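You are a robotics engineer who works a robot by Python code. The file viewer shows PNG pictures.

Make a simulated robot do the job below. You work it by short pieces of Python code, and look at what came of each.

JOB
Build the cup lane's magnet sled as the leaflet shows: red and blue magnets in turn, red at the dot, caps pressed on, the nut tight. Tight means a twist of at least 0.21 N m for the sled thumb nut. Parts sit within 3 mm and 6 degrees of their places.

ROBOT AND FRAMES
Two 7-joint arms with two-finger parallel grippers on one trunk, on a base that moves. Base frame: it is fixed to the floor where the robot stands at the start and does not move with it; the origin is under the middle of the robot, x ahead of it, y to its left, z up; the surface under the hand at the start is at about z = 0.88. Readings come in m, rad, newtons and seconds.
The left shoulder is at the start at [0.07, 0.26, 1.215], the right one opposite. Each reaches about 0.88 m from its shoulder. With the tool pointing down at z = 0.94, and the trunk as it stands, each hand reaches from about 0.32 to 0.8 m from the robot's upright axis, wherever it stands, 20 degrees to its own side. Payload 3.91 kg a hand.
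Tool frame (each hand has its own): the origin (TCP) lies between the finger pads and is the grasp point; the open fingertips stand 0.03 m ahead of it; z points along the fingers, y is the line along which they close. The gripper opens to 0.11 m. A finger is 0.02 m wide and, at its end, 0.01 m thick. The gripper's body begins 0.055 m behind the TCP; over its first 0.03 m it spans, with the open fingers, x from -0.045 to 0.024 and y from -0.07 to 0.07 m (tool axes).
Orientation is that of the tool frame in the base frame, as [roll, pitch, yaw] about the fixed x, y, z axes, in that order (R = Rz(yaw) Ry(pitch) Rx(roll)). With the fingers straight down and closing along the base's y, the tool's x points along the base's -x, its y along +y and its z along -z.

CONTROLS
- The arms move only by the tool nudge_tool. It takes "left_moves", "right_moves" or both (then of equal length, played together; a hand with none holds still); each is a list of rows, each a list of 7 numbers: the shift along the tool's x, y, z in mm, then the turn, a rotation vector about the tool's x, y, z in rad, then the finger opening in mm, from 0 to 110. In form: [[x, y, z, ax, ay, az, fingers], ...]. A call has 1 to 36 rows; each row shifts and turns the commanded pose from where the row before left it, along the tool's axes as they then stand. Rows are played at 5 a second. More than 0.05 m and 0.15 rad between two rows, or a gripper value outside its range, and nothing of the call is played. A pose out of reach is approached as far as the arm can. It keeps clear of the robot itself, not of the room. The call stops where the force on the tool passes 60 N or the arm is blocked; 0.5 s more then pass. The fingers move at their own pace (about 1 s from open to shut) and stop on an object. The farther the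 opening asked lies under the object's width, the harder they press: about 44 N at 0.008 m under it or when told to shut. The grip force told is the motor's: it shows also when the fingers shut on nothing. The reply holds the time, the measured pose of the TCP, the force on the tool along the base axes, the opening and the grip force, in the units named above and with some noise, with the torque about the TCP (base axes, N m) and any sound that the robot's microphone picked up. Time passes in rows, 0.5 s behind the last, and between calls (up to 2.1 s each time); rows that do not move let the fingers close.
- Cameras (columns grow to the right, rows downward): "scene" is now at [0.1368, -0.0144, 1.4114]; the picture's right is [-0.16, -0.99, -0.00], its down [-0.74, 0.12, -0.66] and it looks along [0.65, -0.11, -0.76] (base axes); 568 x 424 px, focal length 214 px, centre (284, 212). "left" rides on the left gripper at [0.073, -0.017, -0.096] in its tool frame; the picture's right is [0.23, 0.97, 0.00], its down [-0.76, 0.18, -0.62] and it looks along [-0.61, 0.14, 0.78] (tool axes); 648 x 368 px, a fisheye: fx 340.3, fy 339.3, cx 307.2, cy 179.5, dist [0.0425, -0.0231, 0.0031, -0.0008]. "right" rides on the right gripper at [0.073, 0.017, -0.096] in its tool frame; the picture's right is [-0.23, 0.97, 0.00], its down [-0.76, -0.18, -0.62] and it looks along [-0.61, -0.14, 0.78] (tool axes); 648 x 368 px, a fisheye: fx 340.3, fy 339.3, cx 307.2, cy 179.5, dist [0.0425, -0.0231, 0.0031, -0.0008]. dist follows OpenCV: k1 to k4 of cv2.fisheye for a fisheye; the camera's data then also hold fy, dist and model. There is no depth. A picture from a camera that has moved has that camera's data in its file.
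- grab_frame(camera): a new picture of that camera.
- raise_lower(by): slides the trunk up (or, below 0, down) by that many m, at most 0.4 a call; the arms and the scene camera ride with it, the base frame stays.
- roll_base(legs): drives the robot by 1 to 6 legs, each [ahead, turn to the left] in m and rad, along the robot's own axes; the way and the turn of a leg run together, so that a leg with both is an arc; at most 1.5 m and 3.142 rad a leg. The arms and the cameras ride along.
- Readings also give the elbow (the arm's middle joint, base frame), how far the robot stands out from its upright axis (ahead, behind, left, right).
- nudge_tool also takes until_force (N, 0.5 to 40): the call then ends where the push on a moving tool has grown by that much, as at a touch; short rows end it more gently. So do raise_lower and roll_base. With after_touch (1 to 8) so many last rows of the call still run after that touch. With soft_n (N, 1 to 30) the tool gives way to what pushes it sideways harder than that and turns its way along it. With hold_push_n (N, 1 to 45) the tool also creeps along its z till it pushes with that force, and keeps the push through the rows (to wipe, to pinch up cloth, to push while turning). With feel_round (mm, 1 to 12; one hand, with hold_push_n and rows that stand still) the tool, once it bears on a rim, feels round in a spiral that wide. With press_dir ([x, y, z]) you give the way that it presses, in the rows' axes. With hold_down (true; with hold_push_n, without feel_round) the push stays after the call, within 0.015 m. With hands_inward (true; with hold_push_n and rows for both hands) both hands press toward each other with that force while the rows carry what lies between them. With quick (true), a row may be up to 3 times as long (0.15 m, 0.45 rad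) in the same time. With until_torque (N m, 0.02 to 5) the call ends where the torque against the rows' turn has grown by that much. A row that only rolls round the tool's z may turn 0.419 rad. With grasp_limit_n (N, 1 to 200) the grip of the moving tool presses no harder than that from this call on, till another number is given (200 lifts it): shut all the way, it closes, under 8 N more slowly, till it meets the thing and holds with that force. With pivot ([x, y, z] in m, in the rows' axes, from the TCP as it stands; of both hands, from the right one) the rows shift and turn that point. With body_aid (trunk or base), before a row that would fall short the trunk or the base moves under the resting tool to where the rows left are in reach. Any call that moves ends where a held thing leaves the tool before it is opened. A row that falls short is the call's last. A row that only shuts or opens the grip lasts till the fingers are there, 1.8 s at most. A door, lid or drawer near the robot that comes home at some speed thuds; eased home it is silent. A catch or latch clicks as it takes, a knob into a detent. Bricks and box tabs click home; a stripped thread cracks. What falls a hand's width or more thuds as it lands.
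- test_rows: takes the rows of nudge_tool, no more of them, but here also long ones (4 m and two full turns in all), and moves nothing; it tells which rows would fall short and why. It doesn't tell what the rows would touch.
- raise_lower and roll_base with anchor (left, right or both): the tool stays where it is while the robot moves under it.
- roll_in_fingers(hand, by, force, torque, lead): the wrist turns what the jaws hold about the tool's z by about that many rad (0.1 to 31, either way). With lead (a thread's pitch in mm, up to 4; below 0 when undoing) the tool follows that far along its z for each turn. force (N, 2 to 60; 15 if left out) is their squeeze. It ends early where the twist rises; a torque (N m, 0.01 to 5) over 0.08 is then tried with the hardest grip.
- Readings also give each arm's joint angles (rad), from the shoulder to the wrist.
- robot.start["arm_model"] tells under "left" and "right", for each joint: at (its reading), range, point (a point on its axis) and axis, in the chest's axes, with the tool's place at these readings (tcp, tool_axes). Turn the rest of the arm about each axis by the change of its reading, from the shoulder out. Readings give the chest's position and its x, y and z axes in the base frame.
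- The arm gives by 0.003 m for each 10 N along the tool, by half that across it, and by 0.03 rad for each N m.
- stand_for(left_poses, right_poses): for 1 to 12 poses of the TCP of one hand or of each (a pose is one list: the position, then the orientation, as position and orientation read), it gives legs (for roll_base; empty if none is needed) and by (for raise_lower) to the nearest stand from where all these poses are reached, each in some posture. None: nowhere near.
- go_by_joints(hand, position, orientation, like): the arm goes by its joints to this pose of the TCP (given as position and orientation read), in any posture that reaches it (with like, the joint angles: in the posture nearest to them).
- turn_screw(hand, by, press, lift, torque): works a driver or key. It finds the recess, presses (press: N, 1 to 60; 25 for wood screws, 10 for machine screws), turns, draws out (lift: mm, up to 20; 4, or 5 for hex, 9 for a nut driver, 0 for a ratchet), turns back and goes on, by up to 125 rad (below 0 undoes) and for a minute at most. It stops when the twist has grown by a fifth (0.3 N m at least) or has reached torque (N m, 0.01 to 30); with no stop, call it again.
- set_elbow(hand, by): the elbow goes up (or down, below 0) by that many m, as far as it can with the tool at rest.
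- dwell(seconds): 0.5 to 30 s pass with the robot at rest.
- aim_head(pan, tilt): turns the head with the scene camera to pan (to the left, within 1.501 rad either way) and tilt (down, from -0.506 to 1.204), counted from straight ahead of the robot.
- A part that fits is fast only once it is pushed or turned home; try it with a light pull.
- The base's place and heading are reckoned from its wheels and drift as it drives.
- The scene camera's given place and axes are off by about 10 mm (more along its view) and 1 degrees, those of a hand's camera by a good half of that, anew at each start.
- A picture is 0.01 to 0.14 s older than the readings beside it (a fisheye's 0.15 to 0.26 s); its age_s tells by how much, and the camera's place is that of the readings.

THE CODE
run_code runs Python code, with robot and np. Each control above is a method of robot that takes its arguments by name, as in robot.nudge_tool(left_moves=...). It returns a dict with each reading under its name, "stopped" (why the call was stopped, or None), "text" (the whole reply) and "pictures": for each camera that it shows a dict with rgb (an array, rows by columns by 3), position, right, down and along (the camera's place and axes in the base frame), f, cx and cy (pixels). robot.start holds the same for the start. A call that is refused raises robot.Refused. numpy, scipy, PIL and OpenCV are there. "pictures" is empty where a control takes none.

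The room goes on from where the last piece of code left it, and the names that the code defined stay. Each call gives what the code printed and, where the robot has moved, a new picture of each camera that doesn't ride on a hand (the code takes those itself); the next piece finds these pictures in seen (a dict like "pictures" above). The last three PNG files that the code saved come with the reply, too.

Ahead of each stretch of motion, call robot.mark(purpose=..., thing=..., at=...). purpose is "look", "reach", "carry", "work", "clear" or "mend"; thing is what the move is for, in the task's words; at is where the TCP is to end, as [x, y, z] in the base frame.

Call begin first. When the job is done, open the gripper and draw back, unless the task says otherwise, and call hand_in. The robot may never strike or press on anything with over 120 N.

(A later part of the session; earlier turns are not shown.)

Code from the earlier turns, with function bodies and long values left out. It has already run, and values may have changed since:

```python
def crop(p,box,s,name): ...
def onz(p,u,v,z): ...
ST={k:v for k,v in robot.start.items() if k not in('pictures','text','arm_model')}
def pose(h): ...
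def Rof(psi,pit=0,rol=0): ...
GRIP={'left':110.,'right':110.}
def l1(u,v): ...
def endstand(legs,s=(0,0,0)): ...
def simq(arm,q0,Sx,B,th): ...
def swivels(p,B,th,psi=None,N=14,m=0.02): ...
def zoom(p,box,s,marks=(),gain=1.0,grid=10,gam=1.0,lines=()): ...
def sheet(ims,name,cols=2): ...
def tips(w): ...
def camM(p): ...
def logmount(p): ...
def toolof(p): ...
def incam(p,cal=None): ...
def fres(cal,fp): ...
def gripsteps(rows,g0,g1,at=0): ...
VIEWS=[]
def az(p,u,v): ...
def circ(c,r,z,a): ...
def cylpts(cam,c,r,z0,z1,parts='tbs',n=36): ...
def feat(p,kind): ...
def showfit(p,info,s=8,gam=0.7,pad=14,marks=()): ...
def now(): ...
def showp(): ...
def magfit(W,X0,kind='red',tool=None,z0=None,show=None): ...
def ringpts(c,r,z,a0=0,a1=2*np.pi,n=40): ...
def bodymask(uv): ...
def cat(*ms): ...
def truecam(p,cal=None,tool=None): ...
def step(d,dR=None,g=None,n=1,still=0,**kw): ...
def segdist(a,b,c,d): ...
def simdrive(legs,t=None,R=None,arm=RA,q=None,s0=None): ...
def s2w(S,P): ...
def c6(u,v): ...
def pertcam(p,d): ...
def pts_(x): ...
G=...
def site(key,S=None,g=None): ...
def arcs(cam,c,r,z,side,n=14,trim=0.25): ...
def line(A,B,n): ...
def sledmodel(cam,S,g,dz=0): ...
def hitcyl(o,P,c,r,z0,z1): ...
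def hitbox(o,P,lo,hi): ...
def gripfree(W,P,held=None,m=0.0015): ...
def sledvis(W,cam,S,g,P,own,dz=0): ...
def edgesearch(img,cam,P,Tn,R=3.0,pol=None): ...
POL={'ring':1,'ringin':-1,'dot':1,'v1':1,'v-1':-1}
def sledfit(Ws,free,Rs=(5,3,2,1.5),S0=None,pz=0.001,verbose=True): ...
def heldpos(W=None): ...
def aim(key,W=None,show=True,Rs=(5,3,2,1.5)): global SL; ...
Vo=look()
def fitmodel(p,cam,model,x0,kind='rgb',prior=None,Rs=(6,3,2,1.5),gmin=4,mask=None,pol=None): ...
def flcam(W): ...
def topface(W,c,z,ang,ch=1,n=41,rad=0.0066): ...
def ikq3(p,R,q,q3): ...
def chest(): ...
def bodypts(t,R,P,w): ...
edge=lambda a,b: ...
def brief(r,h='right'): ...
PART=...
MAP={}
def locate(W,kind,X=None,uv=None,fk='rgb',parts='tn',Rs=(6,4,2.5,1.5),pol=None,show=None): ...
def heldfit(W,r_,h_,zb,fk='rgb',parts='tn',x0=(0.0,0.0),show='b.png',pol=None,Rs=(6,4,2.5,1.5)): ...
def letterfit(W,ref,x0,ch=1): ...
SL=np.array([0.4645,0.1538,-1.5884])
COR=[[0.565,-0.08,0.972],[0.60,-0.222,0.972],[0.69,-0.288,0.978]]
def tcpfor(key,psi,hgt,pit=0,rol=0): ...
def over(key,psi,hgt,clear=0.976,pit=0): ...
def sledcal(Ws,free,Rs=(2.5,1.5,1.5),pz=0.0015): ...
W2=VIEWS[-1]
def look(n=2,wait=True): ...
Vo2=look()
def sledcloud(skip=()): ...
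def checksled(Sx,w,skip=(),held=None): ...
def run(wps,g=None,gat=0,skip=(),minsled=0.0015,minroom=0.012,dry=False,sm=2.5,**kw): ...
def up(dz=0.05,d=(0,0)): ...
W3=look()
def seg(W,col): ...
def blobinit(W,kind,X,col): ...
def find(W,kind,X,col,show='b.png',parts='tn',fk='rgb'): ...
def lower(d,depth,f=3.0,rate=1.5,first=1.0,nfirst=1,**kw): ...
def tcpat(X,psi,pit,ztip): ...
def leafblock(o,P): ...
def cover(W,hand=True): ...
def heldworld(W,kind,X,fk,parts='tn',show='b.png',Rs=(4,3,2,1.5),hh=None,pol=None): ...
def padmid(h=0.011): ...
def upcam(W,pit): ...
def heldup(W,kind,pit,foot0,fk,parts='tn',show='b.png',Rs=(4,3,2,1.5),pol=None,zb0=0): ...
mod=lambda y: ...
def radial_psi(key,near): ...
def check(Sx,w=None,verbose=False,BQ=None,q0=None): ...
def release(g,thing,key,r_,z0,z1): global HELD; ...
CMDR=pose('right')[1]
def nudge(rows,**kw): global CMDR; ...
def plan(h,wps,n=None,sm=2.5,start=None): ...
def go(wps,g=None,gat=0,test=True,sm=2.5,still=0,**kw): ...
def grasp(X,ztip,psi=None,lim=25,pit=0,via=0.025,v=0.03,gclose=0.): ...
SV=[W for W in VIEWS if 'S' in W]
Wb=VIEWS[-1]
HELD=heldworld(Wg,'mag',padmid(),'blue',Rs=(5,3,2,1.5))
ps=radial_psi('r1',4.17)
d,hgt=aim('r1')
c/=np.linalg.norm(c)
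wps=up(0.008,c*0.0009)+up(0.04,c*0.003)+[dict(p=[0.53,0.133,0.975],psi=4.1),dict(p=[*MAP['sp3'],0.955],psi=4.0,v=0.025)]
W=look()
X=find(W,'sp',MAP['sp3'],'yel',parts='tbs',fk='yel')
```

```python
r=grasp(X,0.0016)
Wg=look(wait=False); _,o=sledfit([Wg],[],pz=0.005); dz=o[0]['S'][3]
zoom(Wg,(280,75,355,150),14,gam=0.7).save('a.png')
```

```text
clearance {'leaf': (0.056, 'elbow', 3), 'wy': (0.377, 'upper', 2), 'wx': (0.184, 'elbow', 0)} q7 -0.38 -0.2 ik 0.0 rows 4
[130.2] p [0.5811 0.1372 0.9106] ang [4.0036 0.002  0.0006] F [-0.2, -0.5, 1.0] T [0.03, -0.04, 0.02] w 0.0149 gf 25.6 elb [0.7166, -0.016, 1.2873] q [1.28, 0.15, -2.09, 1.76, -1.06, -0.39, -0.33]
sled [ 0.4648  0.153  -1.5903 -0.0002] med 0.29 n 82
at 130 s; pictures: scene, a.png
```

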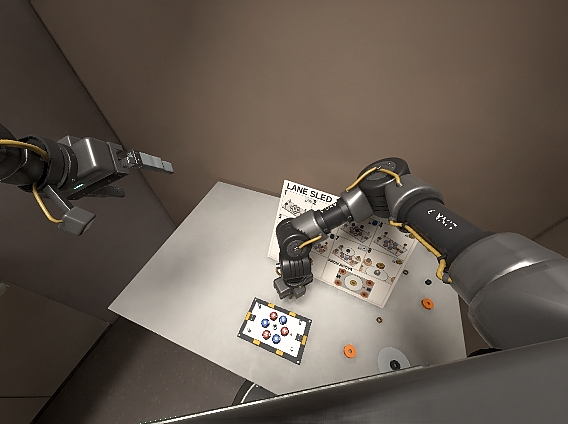

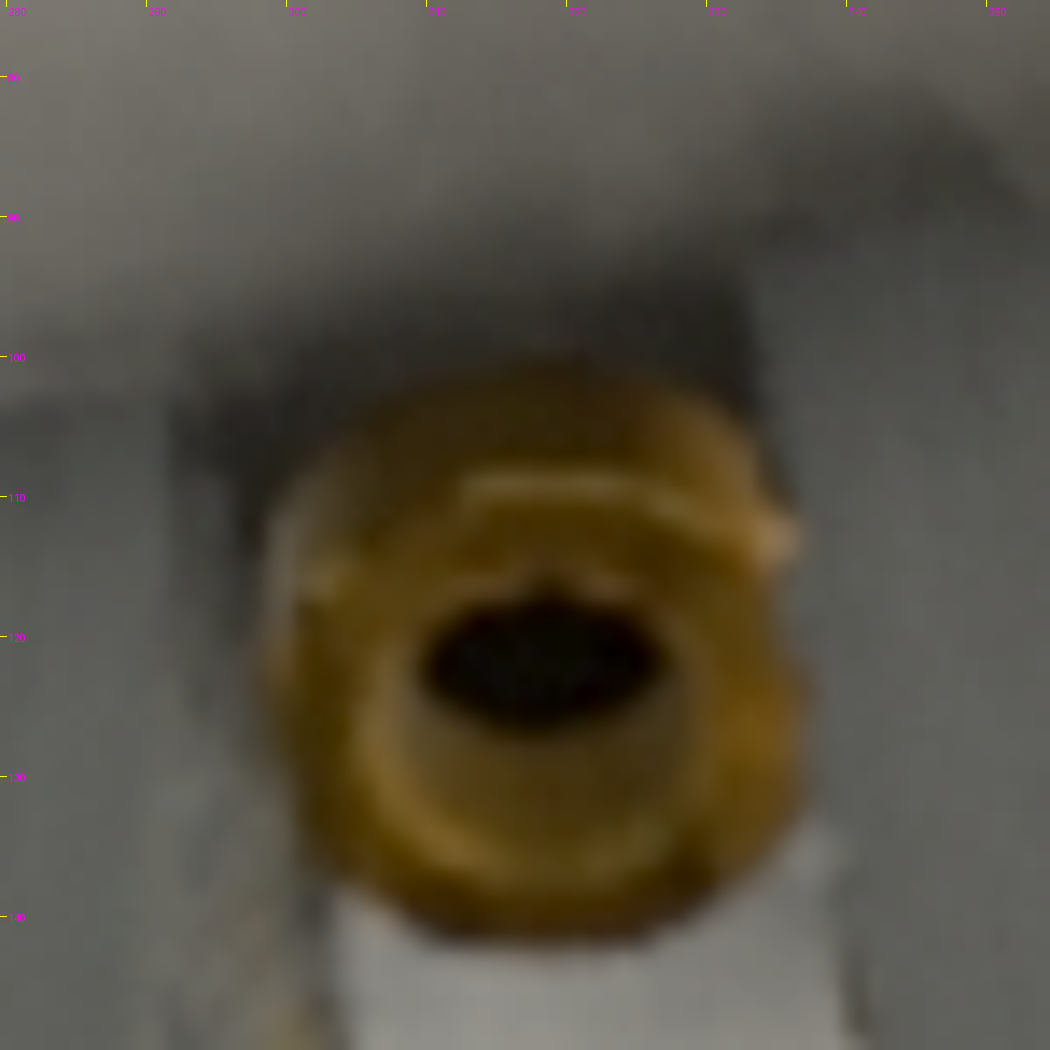

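```python
def heldring(W,r_,h_,ri,zb,pit=0,x0=(0,0),fk='rgb',show='b.png',freeh=False,Rs=(4,3,2,1.5),ch=0.0006,bore=True,s=10):
    R=Rof(0,pit); f=R@np.r_[x0,zb]; cam=upcam(W,pit); z0=f[2]
    def mod(y):
        ms=[arcs(cam,y[:2],y[2],z0+ch,'near',n=16,trim=0.55),arcs(cam,y[:2],y[2],z0+y[3]-ch,'far',n=16,trim=0.65)]
        if bore: ms+=[arcs(cam,y[:2],y[4],z0+y[3]-ch,'near',n=8,trim=0.75),arcs(cam,y[:2],y[4],z0+ch,'far',n=8,trim=0.75)]
        return cat(*ms)
    x,inf=fitmodel(W,cam,mod,[f[0],f[1],r_,h_,ri],fk,Rs=Rs,prior=[1,0.001,0.0001,0.005 if freeh else 0.0001,0.002 if freeh else 0.0002],gmin=2)
    f=R.T@np.r_[x[:2],z0]; print('foot in tool',(f*1000).round(2),'r,h,ri',(x[2:]*1000).round(2),'rms',round(inf['rms'],2),inf['n'])
    if show: showfit(W,inf,s,gam=0.6,pad=12).save(show)
    return dict(xy=f[:2],zb=f[2],r=r_,h=h_)
HELD=heldring(Wg,0.008,0.008,0.0045,0.0313,x0=(0,0),freeh=True,fk='log')
HELD['xy'][1]=-0.0003
def overpin(key,psi,gap=0.006,pit=0,clear=0.975,top=0.0287):
    return over(key,psi,top+gap,clear=clear,pit=pit)
robot.mark(purpose='carry',thing='spacer',at=list(map(float,tcpfor('LF',4.1,0))))
wps=up(0.045)+overpin('LF',4.1)
r=run(wps); d,hgt=aim('LF')
h_=heldring(VIEWS[-1],0.008,0.008,0.0045,0.0313,x0=HELD['xy'],freeh=True,show='c.png')
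```

```text
foot in tool [-0.44 -0.2  31.3 ] r,h,ri [8.07 6.63 3.76] rms 0.42 48
clearance {'leaf': (0.057, 'elbow', 0), 'wy': (0.377, 'upper', 0), 'wx': (0.186, 'elbow', 2)} q7 -0.38 -0.07 ik 0.0 rows 9
sled clearance (0.0057, 'LF', 9.0)
[132.5] p [0.5016 0.2157 0.9608] ang [ 4.1016 -0.003  -0.0006] F [1.2, -0.4, -0.2] T [0.04, -0.03, -0.03] w 0.0149 gf 25.5 elb [0.6668, 0.0739, 1.3128] q [1.34, -0.13, -2.01, 1.73, -1.2, -0.29, -0.17]
sled [ 0.4637  0.1529 -1.5886  0.0007] med 0.21 n 70
to go (mm) [-0.13  2.46] part bottom above plate 36.2
foot in tool [-0.37 -0.15 31.3 ] r,h,ri [7.96 7.22 4.46] rms 0.44 48
at 133 s; pictures: scene, b.png, a.png, c.png
```

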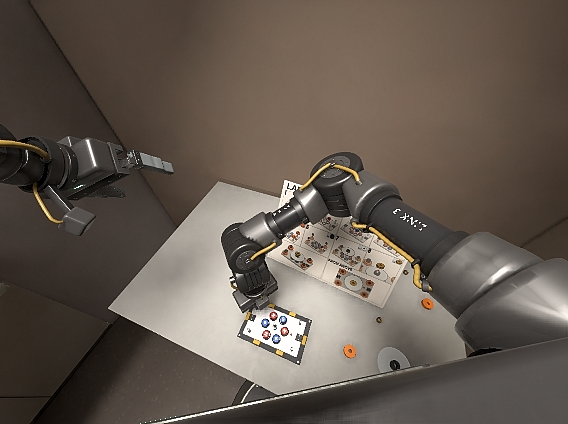

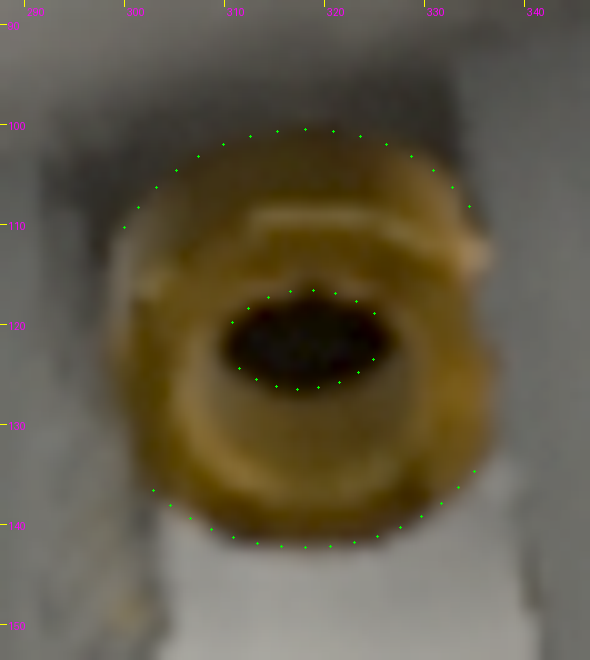

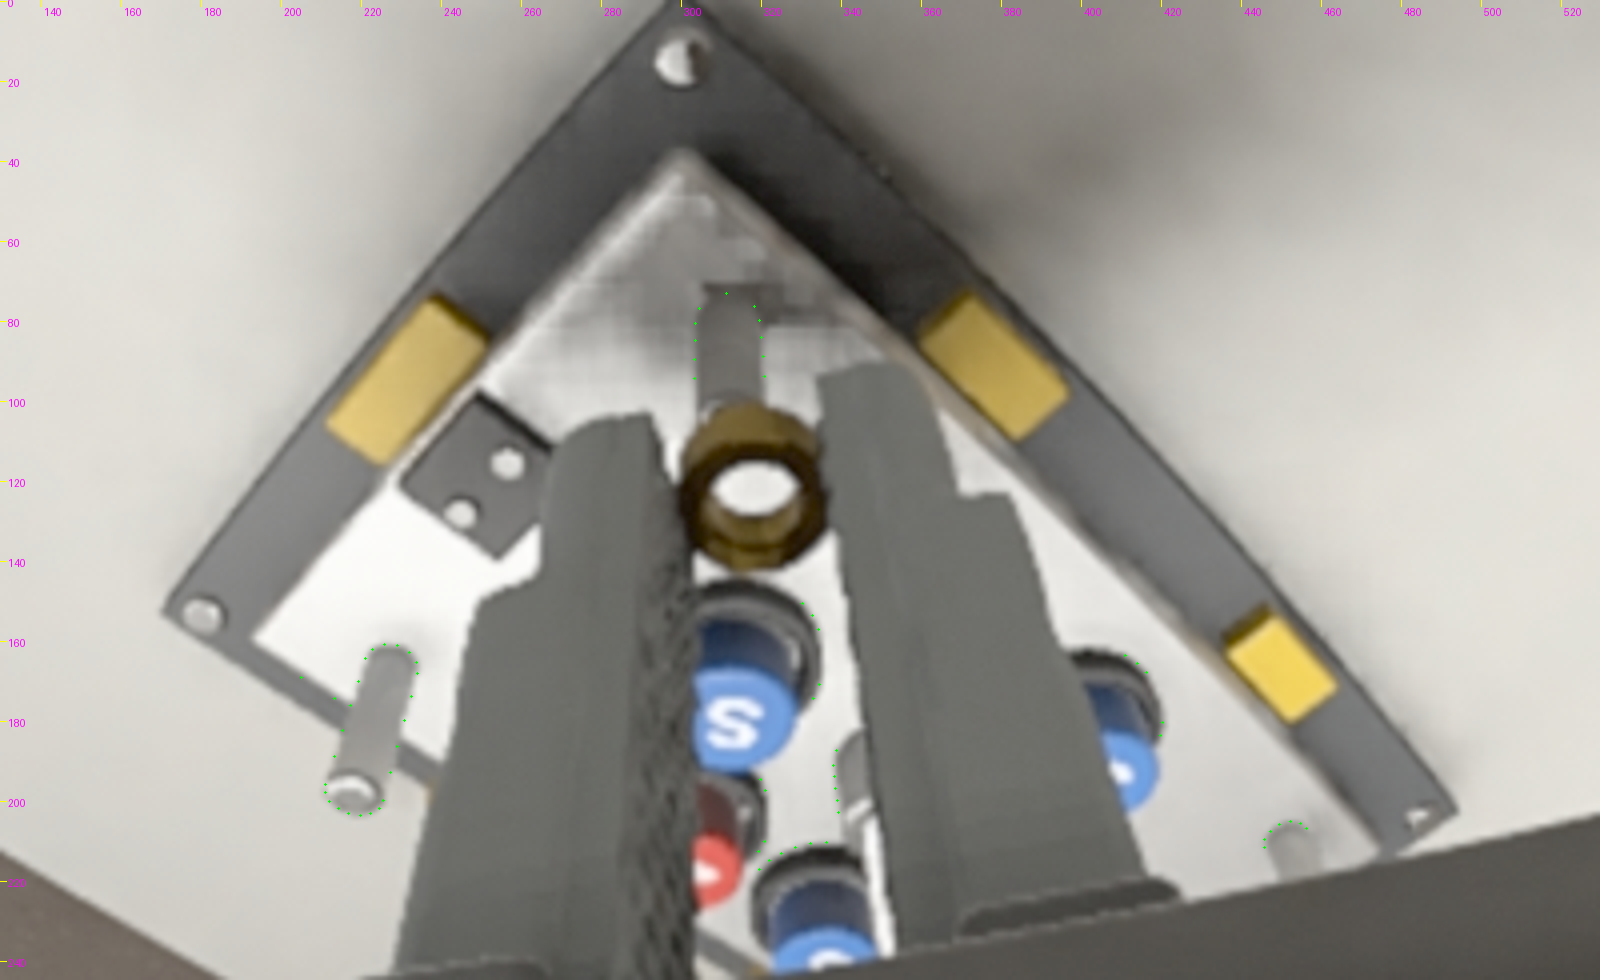

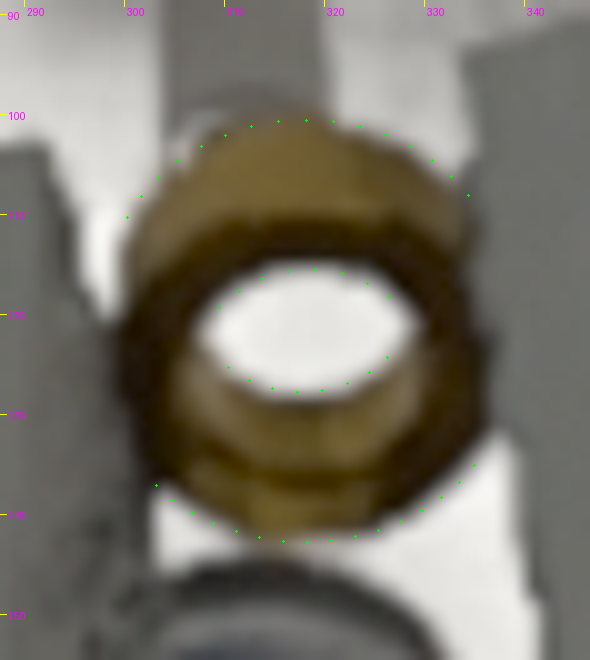

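```python
Wp=VIEWS[-1]
def w2s(S,P):
    c,s=np.cos(S[2]),np.sin(S[2]); d=np.array(P)[:2]-S[:2]; return np.array([c*d[0]+s*d[1],-s*d[0]+c*d[1]])
for z in(0.002,0.004,0.006):
    print(z,[(w2s(Wp['S'],onz(truecam(Wp),u,v,G['zp']+Wp['S'][3]+z))*1000).round(1).tolist() for u,v in[(256.3,115.3),(245,128),(249,99),(229,120),(254,139.5)]])
    print('  ',[(w2s(Wb['S'],onz(truecam(Wb),u,v,G['zp']+Wb['S'][3]+z))*1000).round(1).tolist() for u,v in[(211,111),(218.7,130),(193.5,108),(227,97),(239,130),(209,137)]])
```

```text
0.002 [[-74.4, 3.1], [-74.1, -7.0], [-83.0, 8.1], [-83.6, -8.8], [-66.0, -9.5]]
   [[-76.5, 3.5], [-76.6, -7.0], [-84.0, 7.1], [-66.9, 8.2], [-67.1, -9.4], [-82.7, -9.4]]
0.004 [[-74.8, 4.1], [-74.6, -5.9], [-83.4, 9.0], [-83.9, -7.6], [-66.6, -8.3]]
   [[-75.7, 4.3], [-75.8, -6.0], [-83.1, 7.9], [-66.2, 9.0], [-66.4, -8.3], [-81.8, -8.4]]
0.006 [[-75.3, 5.1], [-75.1, -4.7], [-83.8, 9.9], [-84.3, -6.4], [-67.2, -7.2]]
   [[-74.8, 5.2], [-74.9, -5.0], [-82.1, 8.7], [-65.5, 9.8], [-65.7, -7.3], [-80.8, -7.4]]
at 133 s; pictures: none, as the robot has not moved
```

```python
G.update(su=0.075,sv=0.005,sz=0.0058,sr=0.002,bu=0.0665,bv=0.0087,bz=0.0045)
_sledmodel=sledmodel
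def sledmodel(cam,S,g,dz=0):
    P,Tn,own=_sledmodel(cam,S,g,dz); ms=[(P,Tn)]; own=list(own); zp=g['zp']+dz; o=w2s(S,cam['position'])
    def add(m,o_): ms.append(m); own.extend([o_]*len(m[0]))
    for su in(-1,1):
        for sv in(-1,1):
            add(ringpts(s2w(S,[su*g['su'],sv*g['sv'],0])[0],g['sr'],zp+g['sz'],n=10),'screw')
            z=zp+(0 if sv*o[1]>g['bv'] else g['bz']); add(line(*s2w(S,[[su*0.0685,sv*g['bv'],z],[su*0.080,sv*g['bv'],z]]),5),'blk')
        z=zp+(0 if su*o[0]<g['bu'] else g['bz']); add(line(*s2w(S,[[su*g['bu'],-0.0065,z],[su*g['bu'],0.0065,z]]),5),'blk')
    P,Tn=cat(*ms); return P,Tn,np.array(own)
POL['screw']=-1
use=[Vo,Vo2,Wb,[W for W in VIEWS if 'S' in W][-3],Wp]
g,out=sledfit(use,['su','sv','sz','sr','bu','bv','bz'],S0=[sledfit([W],[],verbose=False)[1][0]['S'] for W in use],pz=0.003,Rs=(3,2,1.5)); print({k:round(v*1000,2) for k,v in g.items()})
G.update(g); HELD.update(xy=np.array([-0.0003,-0.0002]),h=0.0075)
d,hgt=aim('LF',Wp)
```

```text
sled [ 0.465   0.1537 -1.5895  0.0016] med 0.23 n 181
sled [ 0.4641  0.154  -1.5894  0.0003] med 0.17 n 273
sled [ 0.4644  0.1522 -1.5908 -0.0001] med 0.19 n 291
sled [ 0.4639  0.1514 -1.5907 -0.0012] med 0.24 n 193
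sled [ 0.4637  0.1529 -1.5885  0.0008] med 0.21 n 96
{'zp': 892.5, 'Rr': 31.01, 'ri': 9.87, 'ro': 12.69, 'hr': 4.81, 'a': 65.89, 'b': 36.03, 'rp': 3.97, 'hp': 28.72, 'rs': 6.99, 'hs': 13.4, 'rt': 3.93, 'ht': 42.76, 'pw': 47.05, 'pl': 83.12, 'du': 51.4, 'dr': 3.32, 'su': 74.96, 'sv': 5.0, 'sz': 5.69, 'sr': 1.84, 'bu': 66.21, 'bv': 8.8, 'bz': 4.0}
sled [ 0.4637  0.1529 -1.5885  0.0008] med 0.21 n 96
to go (mm) [-0.27  2.45] part bottom above plate 36.1
at 133 s; pictures: a.png
```

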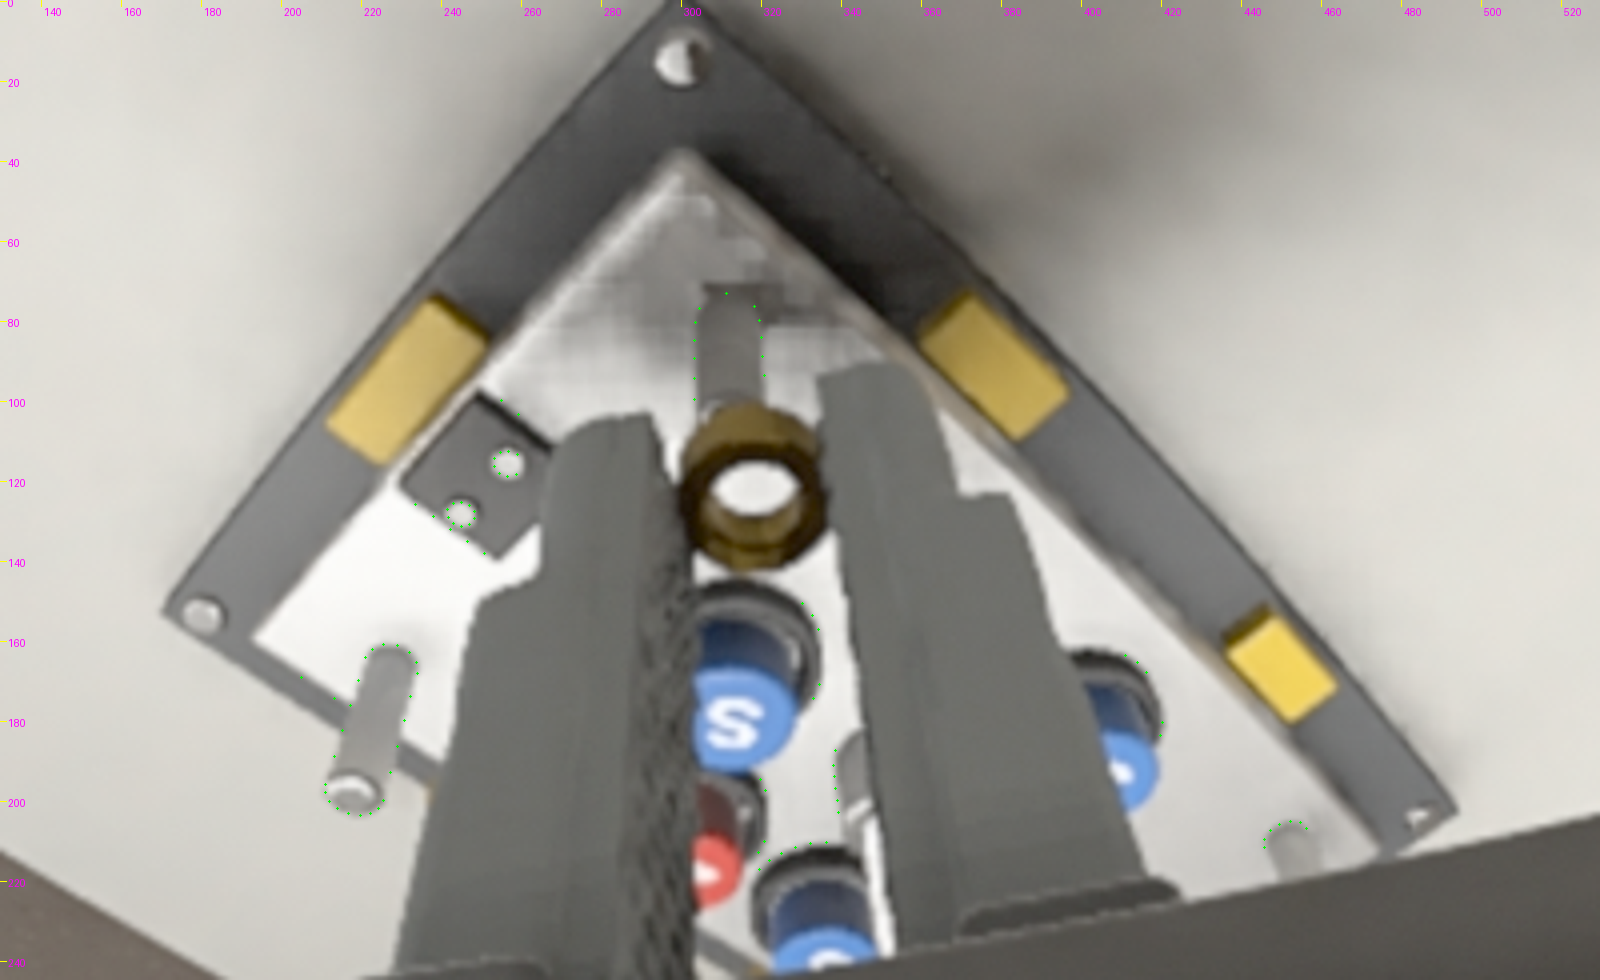

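```python
def thread(d,hgt,top=0.0287,seat=0.0,f=6,fast=4.0,slow=1.6,extra=3.0,**kw):
    R=CMDR; g=float(GRIP['right']); h=hgt*1000; first=max(0,min(3.0,h-top*1000-4)); rows=[[*map(float,R.T@np.array([d[0]*1000,d[1]*1000,-first])),0,0,0,g]]; h-=first
    while h>seat*1000-extra:
        s=fast if (h<top*1000-4 and h-fast>seat*1000+1.5) else slow
        rows.append([*map(float,R.T@np.array([0,0,-s])),0,0,0,g]); h-=s
    r=nudge(rows,until_force=f,**kw); brief(r); print(len(rows),'rows'); return r
r=thread(d,hgt)
d,hgt=aim('LF'); print(ST.get('right_mean force'))
```

```text
[136.5] p [0.5013 0.2187 0.9262] ang [ 4.0996 -0.001   0.0006] F [1.4, 0.7, 1.4] T [0.04, -0.04, -0.03] w 0.0149 gf 26.2 elb [0.6546, 0.0757, 1.2897] q [1.28, -0.14, -2.07, 1.63, -1.13, -0.31, -0.24]
   >> stopped in row 15 (right hand): the force on the tool changed by as much as was asked; the commanded pose now lies on the row's line, as far along as the tool got
17 rows
sled [ 0.4633  0.1524 -1.5897  0.0003] med 0.24 n 38
to go (mm) [-0.44 -0.92] part bottom above plate 2.1
[2.35, 0.83, 1.05]
at 137 s; pictures: scene, a.png
```

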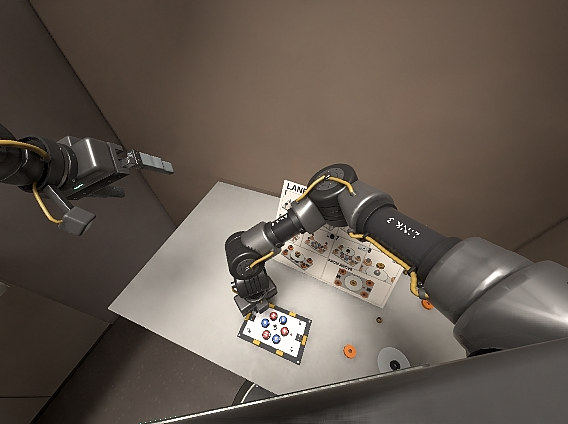

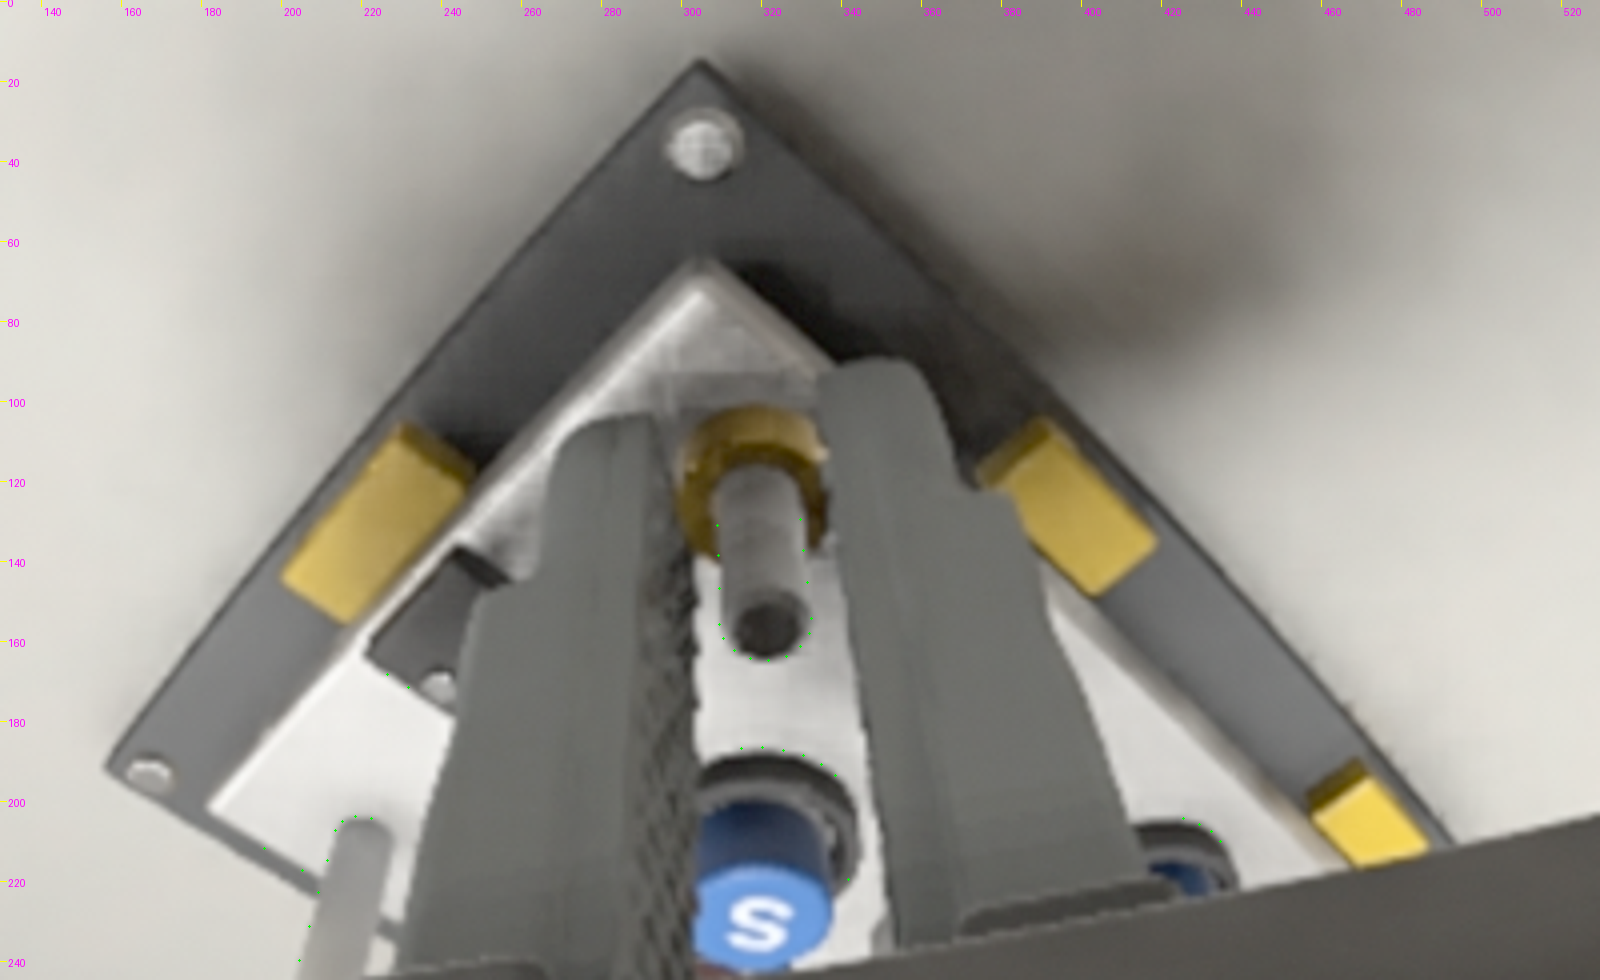

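```python
Wa=VIEWS[-1]
release(24,'spacer','LF',0.008,0,0.0075)
Wo=look(); sheet([zoom(W,(280,80,360,170),9,gam=0.7) for W in [Wa,Wo]],'a.png')
for W in [Wa,Wo]:
    S=sledfit([W],[],pz=0.005)[1][0]['S']; cam=truecam(W); c=site('LF',S); z0=G['zp']+S[3]
    x,inf=fitmodel(W,cam,lambda y:cat(arcs(cam,c,0.008,z0+y[0]+0.0006,'near',n=16,trim=0.5)),[0.001],'rgb',Rs=(3,2,1.5)); print('bottom above plate',x*1000,inf['rms'],ST['right_mean force'])
```

```text
[137.5] p [0.4999 0.2183 0.9256] ang [ 4.1016 -0.001   0.0006] F [0.5, 0.5, 0.0] T [0.02, -0.03, 0.01] w 0.0239 gf 0.0 elb [0.6558, 0.0755, 1.2886] q [1.28, -0.15, -2.07, 1.63, -1.13, -0.31, -0.24]
sled [ 0.4633  0.1524 -1.5897  0.0003] med 0.24 n 38
bottom above plate [0.1066] 0.726482092988507 [-0.23, 0.03, -0.01]
sled [ 0.4636  0.152  -1.5864  0.0002] med 0.32 n 37
bottom above plate [-0.3848] 0.3495586821842945 [-0.23, 0.03, -0.01]
at 138 s; pictures: scene, a.png
```

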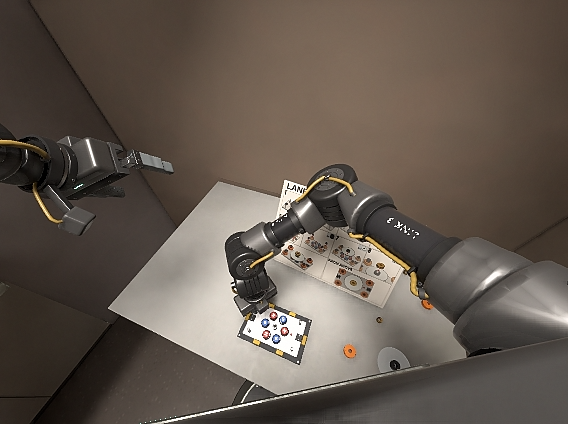

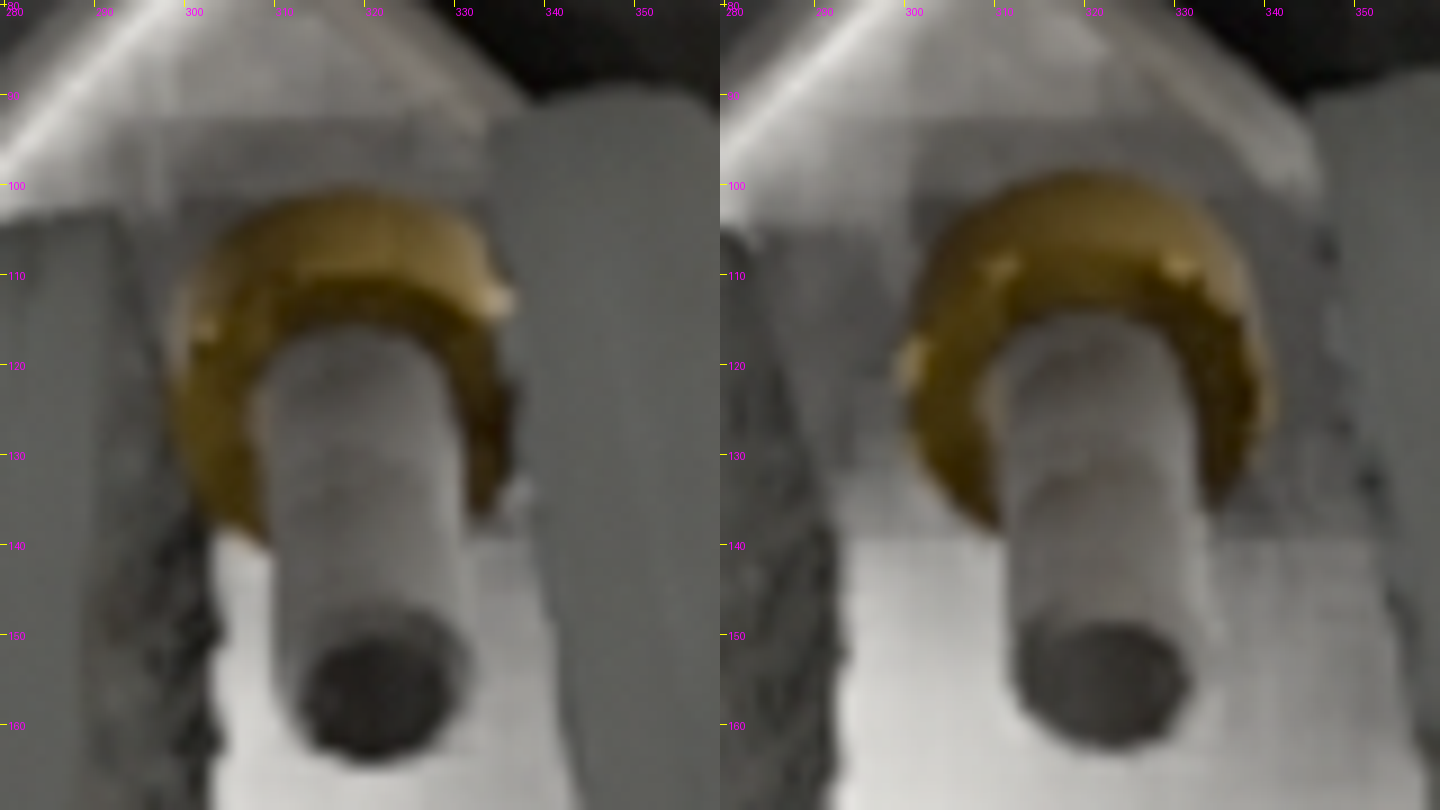

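```python
ZT=0.879; PART['sp']=(0.008,0.0072)
MAP['sp1']=find(W3,'sp',[0.789,-0.217],'yel',show=None,parts='tbs',fk='yel')
for ps,pit in [(1.57,-0.22),(1.4,-0.25),(1.57,-0.3)]:
    pb=tcpat(MAP['sp1'],ps,pit,0.0035); hv=pb+[0,-0.012,0.045]
    wps=up(0.04)+[dict(p=[0.535,0.1,0.98],psi=3.2),dict(p=COR[0],psi=2.2),dict(p=COR[1],psi=1.6),dict(p=COR[2],psi=ps,pit=pit/2),dict(p=[0.76,-0.27,0.97],pit=pit),dict(p=hv,pit=pit,v=0.025)]
    print(ps,pit); Sx=run(wps,g=30,gat=4,dry=True); check(np.array([[*hv,ps,pit,0,0],[*pb,ps,pit,0,0]]),30)
```

```text
blob [ 0.7893 -0.218 ]
sp at [ 0.7892 -0.2175  0.0075] rms 0.2 37
1.57 -0.22
clearance {'leaf': (0.029, 'grip', 21), 'wy': (0.022, 'elbow', 24), 'wx': (0.125, 'grip', 29)} q7 -0.24 1.52 ik 0.0 rows 30
sled clearance (0.0035, 'LF', 1.0)
every row is in reach
clearance {'leaf': (0.038, 'grip', 1), 'wy': (0.069, 'elbow', 0), 'wx': (0.125, 'grip', 1)} q7 0.82 0.89 ik 0.0 rows 2
1.4 -0.25
clearance {'leaf': (0.029, 'grip', 21), 'wy': (0.019, 'elbow', 24), 'wx': (0.123, 'grip', 29)} q7 -0.24 1.52 ik 0.0 rows 30
sled clearance (0.0035, 'LF', 1.0)
every row is in reach
clearance {'leaf': (0.031, 'grip', 1), 'wy': (0.062, 'elbow', 0), 'wx': (0.123, 'grip', 1)} q7 0.98 1.04 ik 0.0 rows 2
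1.57 -0.3
clearance {'leaf': (0.029, 'grip', 21), 'wy': (0.017, 'elbow', 24), 'wx': (0.125, 'grip', 29)} q7 -0.24 1.52 ik 0.0 rows 30
sled clearance (0.0035, 'LF', 1.0)
every row is in reach
clearance {'leaf': (0.046, 'grip', 1), 'wy': (0.061, 'elbow', 0), 'wx': (0.125, 'grip', 1)} q7 0.79 0.85 ik 0.0 rows 2
at 138 s; pictures: scene
```

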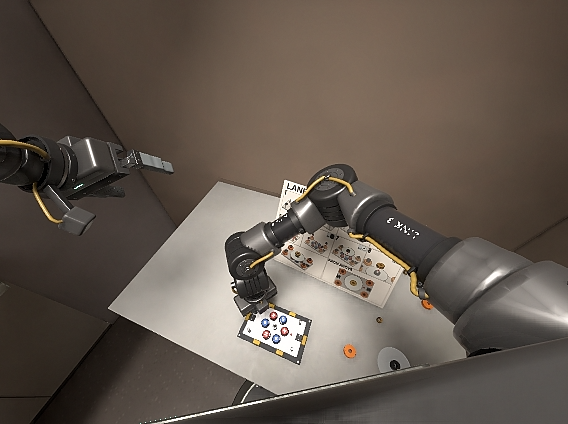

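```python
ps,pit=1.57,-0.2; pb=tcpat(MAP['sp1'],ps,pit,0.0035); hv=pb+[0,-0.008,0.045]
robot.mark(purpose='reach',thing='spacer',at=list(map(float,pb)))
wps=up(0.04)+[dict(p=[0.535,0.1,0.98],psi=3.2),dict(p=COR[0],psi=2.2),dict(p=COR[1],psi=1.6),dict(p=[0.69,-0.275,0.972],psi=ps,pit=-0.08),dict(p=[0.76,-0.255,0.966],pit=pit),dict(p=hv,pit=pit,v=0.025)]
r=run(wps,g=30,gat=4)
W=look(); crop(W,(0,0,648,368),2,'a.png'); X=find(W,'sp',MAP['sp1'],'yel',parts='tbs',fk='yel')
assert np.linalg.norm(X-MAP['sp1'])<0.006
r=grasp(X,0.0036,pit=pit)
Wg=look(wait=False); t,R=pose('right'); f=R.T@(np.r_[padmid(0.0036),ZT]-t); print(f*1000)
HELD=heldring(Wg,0.008,0.0072,0.0045,f[2],pit=pit,x0=f[:2],fk='yel',bore=False,show='c.png',Rs=(6,4,2,1.5))
```

```text
clearance {'leaf': (0.026, 'grip', 21), 'wy': (0.032, 'elbow', 23), 'wx': (0.125, 'grip', 28)} q7 -0.24 1.51 ik 0.0 rows 29
sled clearance (0.0035, 'LF', 1.0)
[144.3] p [ 0.7906 -0.2294  0.957 ] ang [ 1.5736 -0.199  -0.0016] F [-0.6, 0.3, -0.2] T [-0.01, -0.04, -0.02] w 0.0299 gf 0.0 elb [0.6697, -0.4196, 1.3699] q [1.32, 1.3, -2.02, 1.72, -0.74, -0.03, 0.87]
blob [ 0.7889 -0.2159]
sp at [ 0.7889 -0.2157  0.0076] rms 0.37 46
clearance {'leaf': (0.03, 'grip', 1), 'wy': (0.077, 'elbow', 0), 'wx': (0.124, 'grip', 0)} q7 0.84 0.91 ik 0.0 rows 5
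[147.5] p [ 0.7873 -0.2201  0.9113] ang [ 1.5736 -0.199  -0.0016] F [-1.1, -0.6, 0.8] T [0.04, -0.01, 0.02] w 0.0141 gf 24.4 elb [0.6828, -0.3992, 1.3406] q [1.2, 1.22, -2.03, 1.62, -0.62, -0.04, 0.86]
[ 0.7117  0.0056 32.8068]
foot in tool [ 2.3  -0.18 32.48] r,h,ri [8.08 7.23 4.5 ] rms 0.39 32
at 148 s; pictures: scene, a.png, b.png, c.png
```

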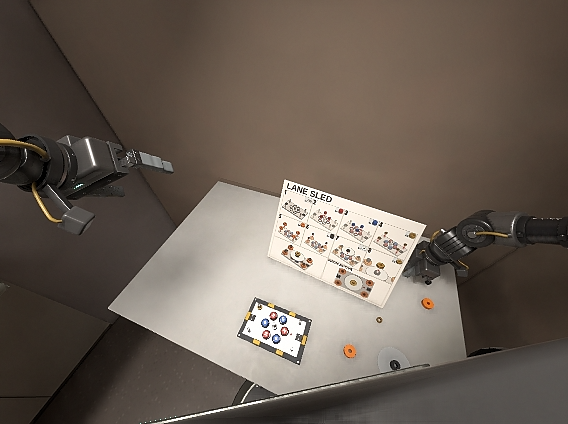

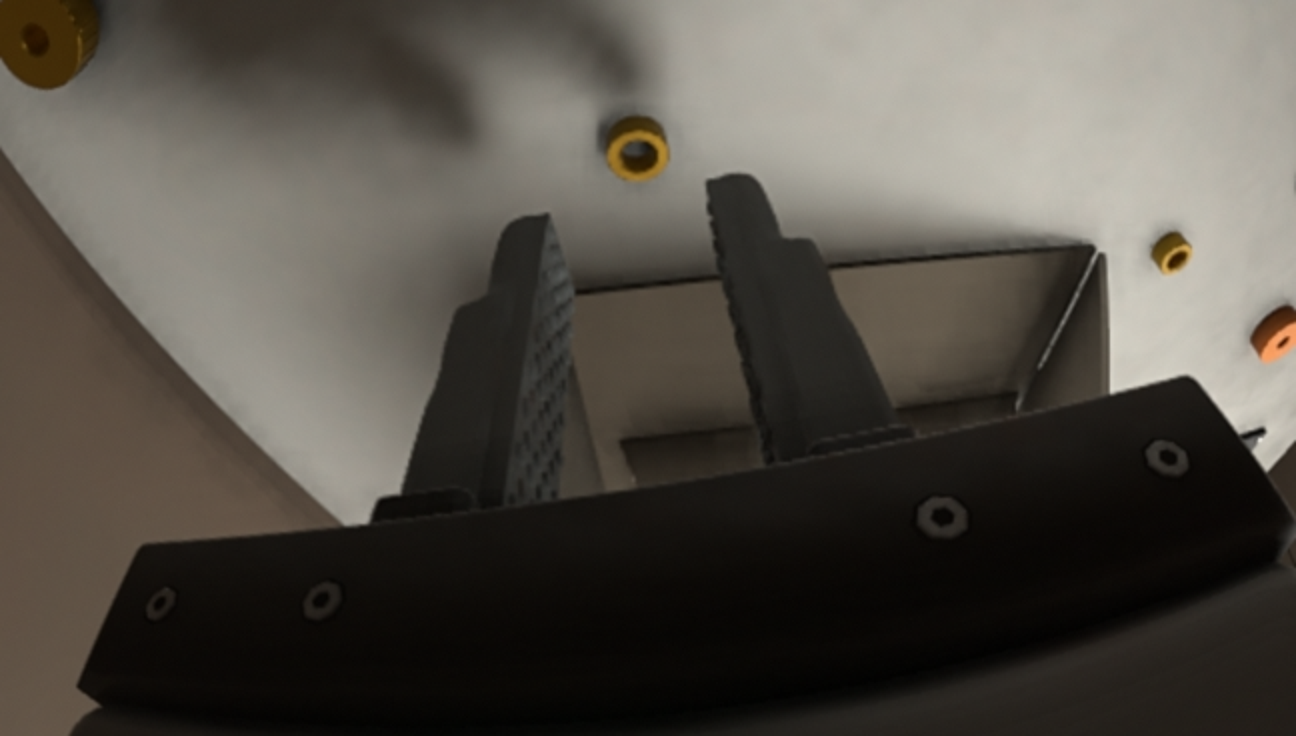

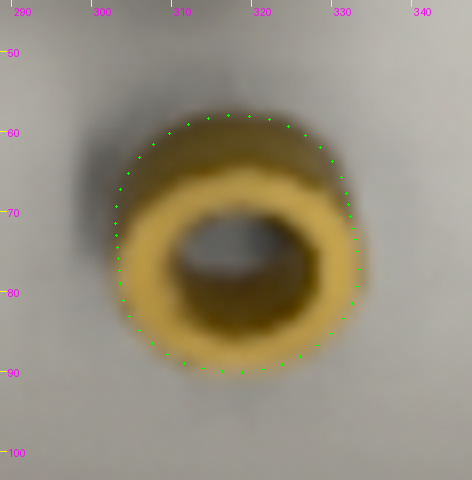

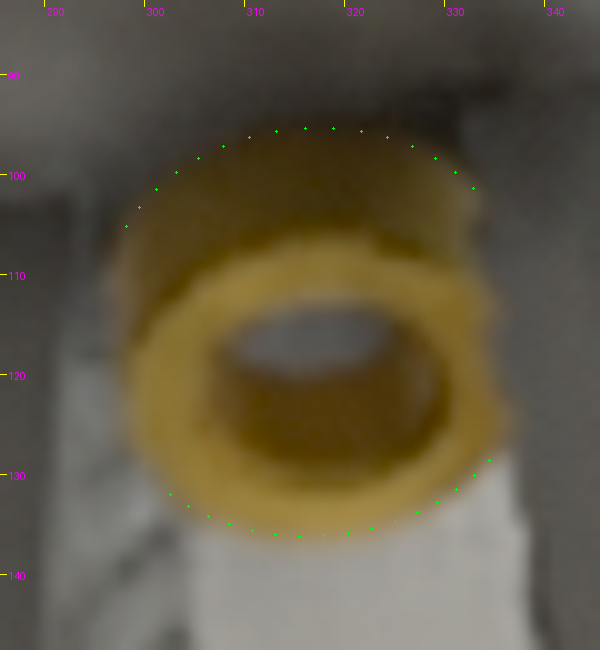

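```python
ps=2.0
robot.mark(purpose='carry',thing='spacer',at=list(map(float,tcpfor('RF',ps,0,pit))))
wps=up(0.035,(0,-0.006))+[dict(p=[0.76,-0.257,0.964],pit=pit),dict(p=[0.69,-0.275,0.972],pit=-0.08),dict(p=COR[1],psi=1.6),dict(p=COR[0],psi=1.8,pit=-0.1)]+overpin('RF',ps,pit=pit)
r=run(wps); W=look(); h_=heldring(W,0.008,0.0072,0.0045,HELD['zb'],pit=pit,x0=HELD['xy'],show='c.png'); d,hgt=aim('RF',W)
```

```text
clearance {'leaf': (0.026, 'grip', 7), 'wy': (0.031, 'elbow', 5), 'wx': (0.127, 'grip', 0)} q7 0.84 1.93 ik 0.0 rows 19
sled clearance (0.0048, 'RF', 19.0)
[151.7] p [0.5004 0.0789 0.9599] ang [ 2.0006 -0.205  -0.0006] F [0.4, 0.2, -0.5] T [-0.02, -0.01, 0.0] w 0.0141 gf 24.4 elb [0.7345, -0.0763, 1.2719] q [1.23, 0.31, -2.04, 2.23, -1.07, -0.68, 1.85]
foot in tool [ 2.31 -0.3  32.48] r,h,ri [8.17 7.3  4.4 ] rms 0.45 48
sled [ 0.4637  0.1536 -1.5915  0.0002] med 0.26 n 113
to go (mm) [-0.23  3.95] part bottom above plate 35.0
at 152 s; pictures: scene, c.png, a.png
```

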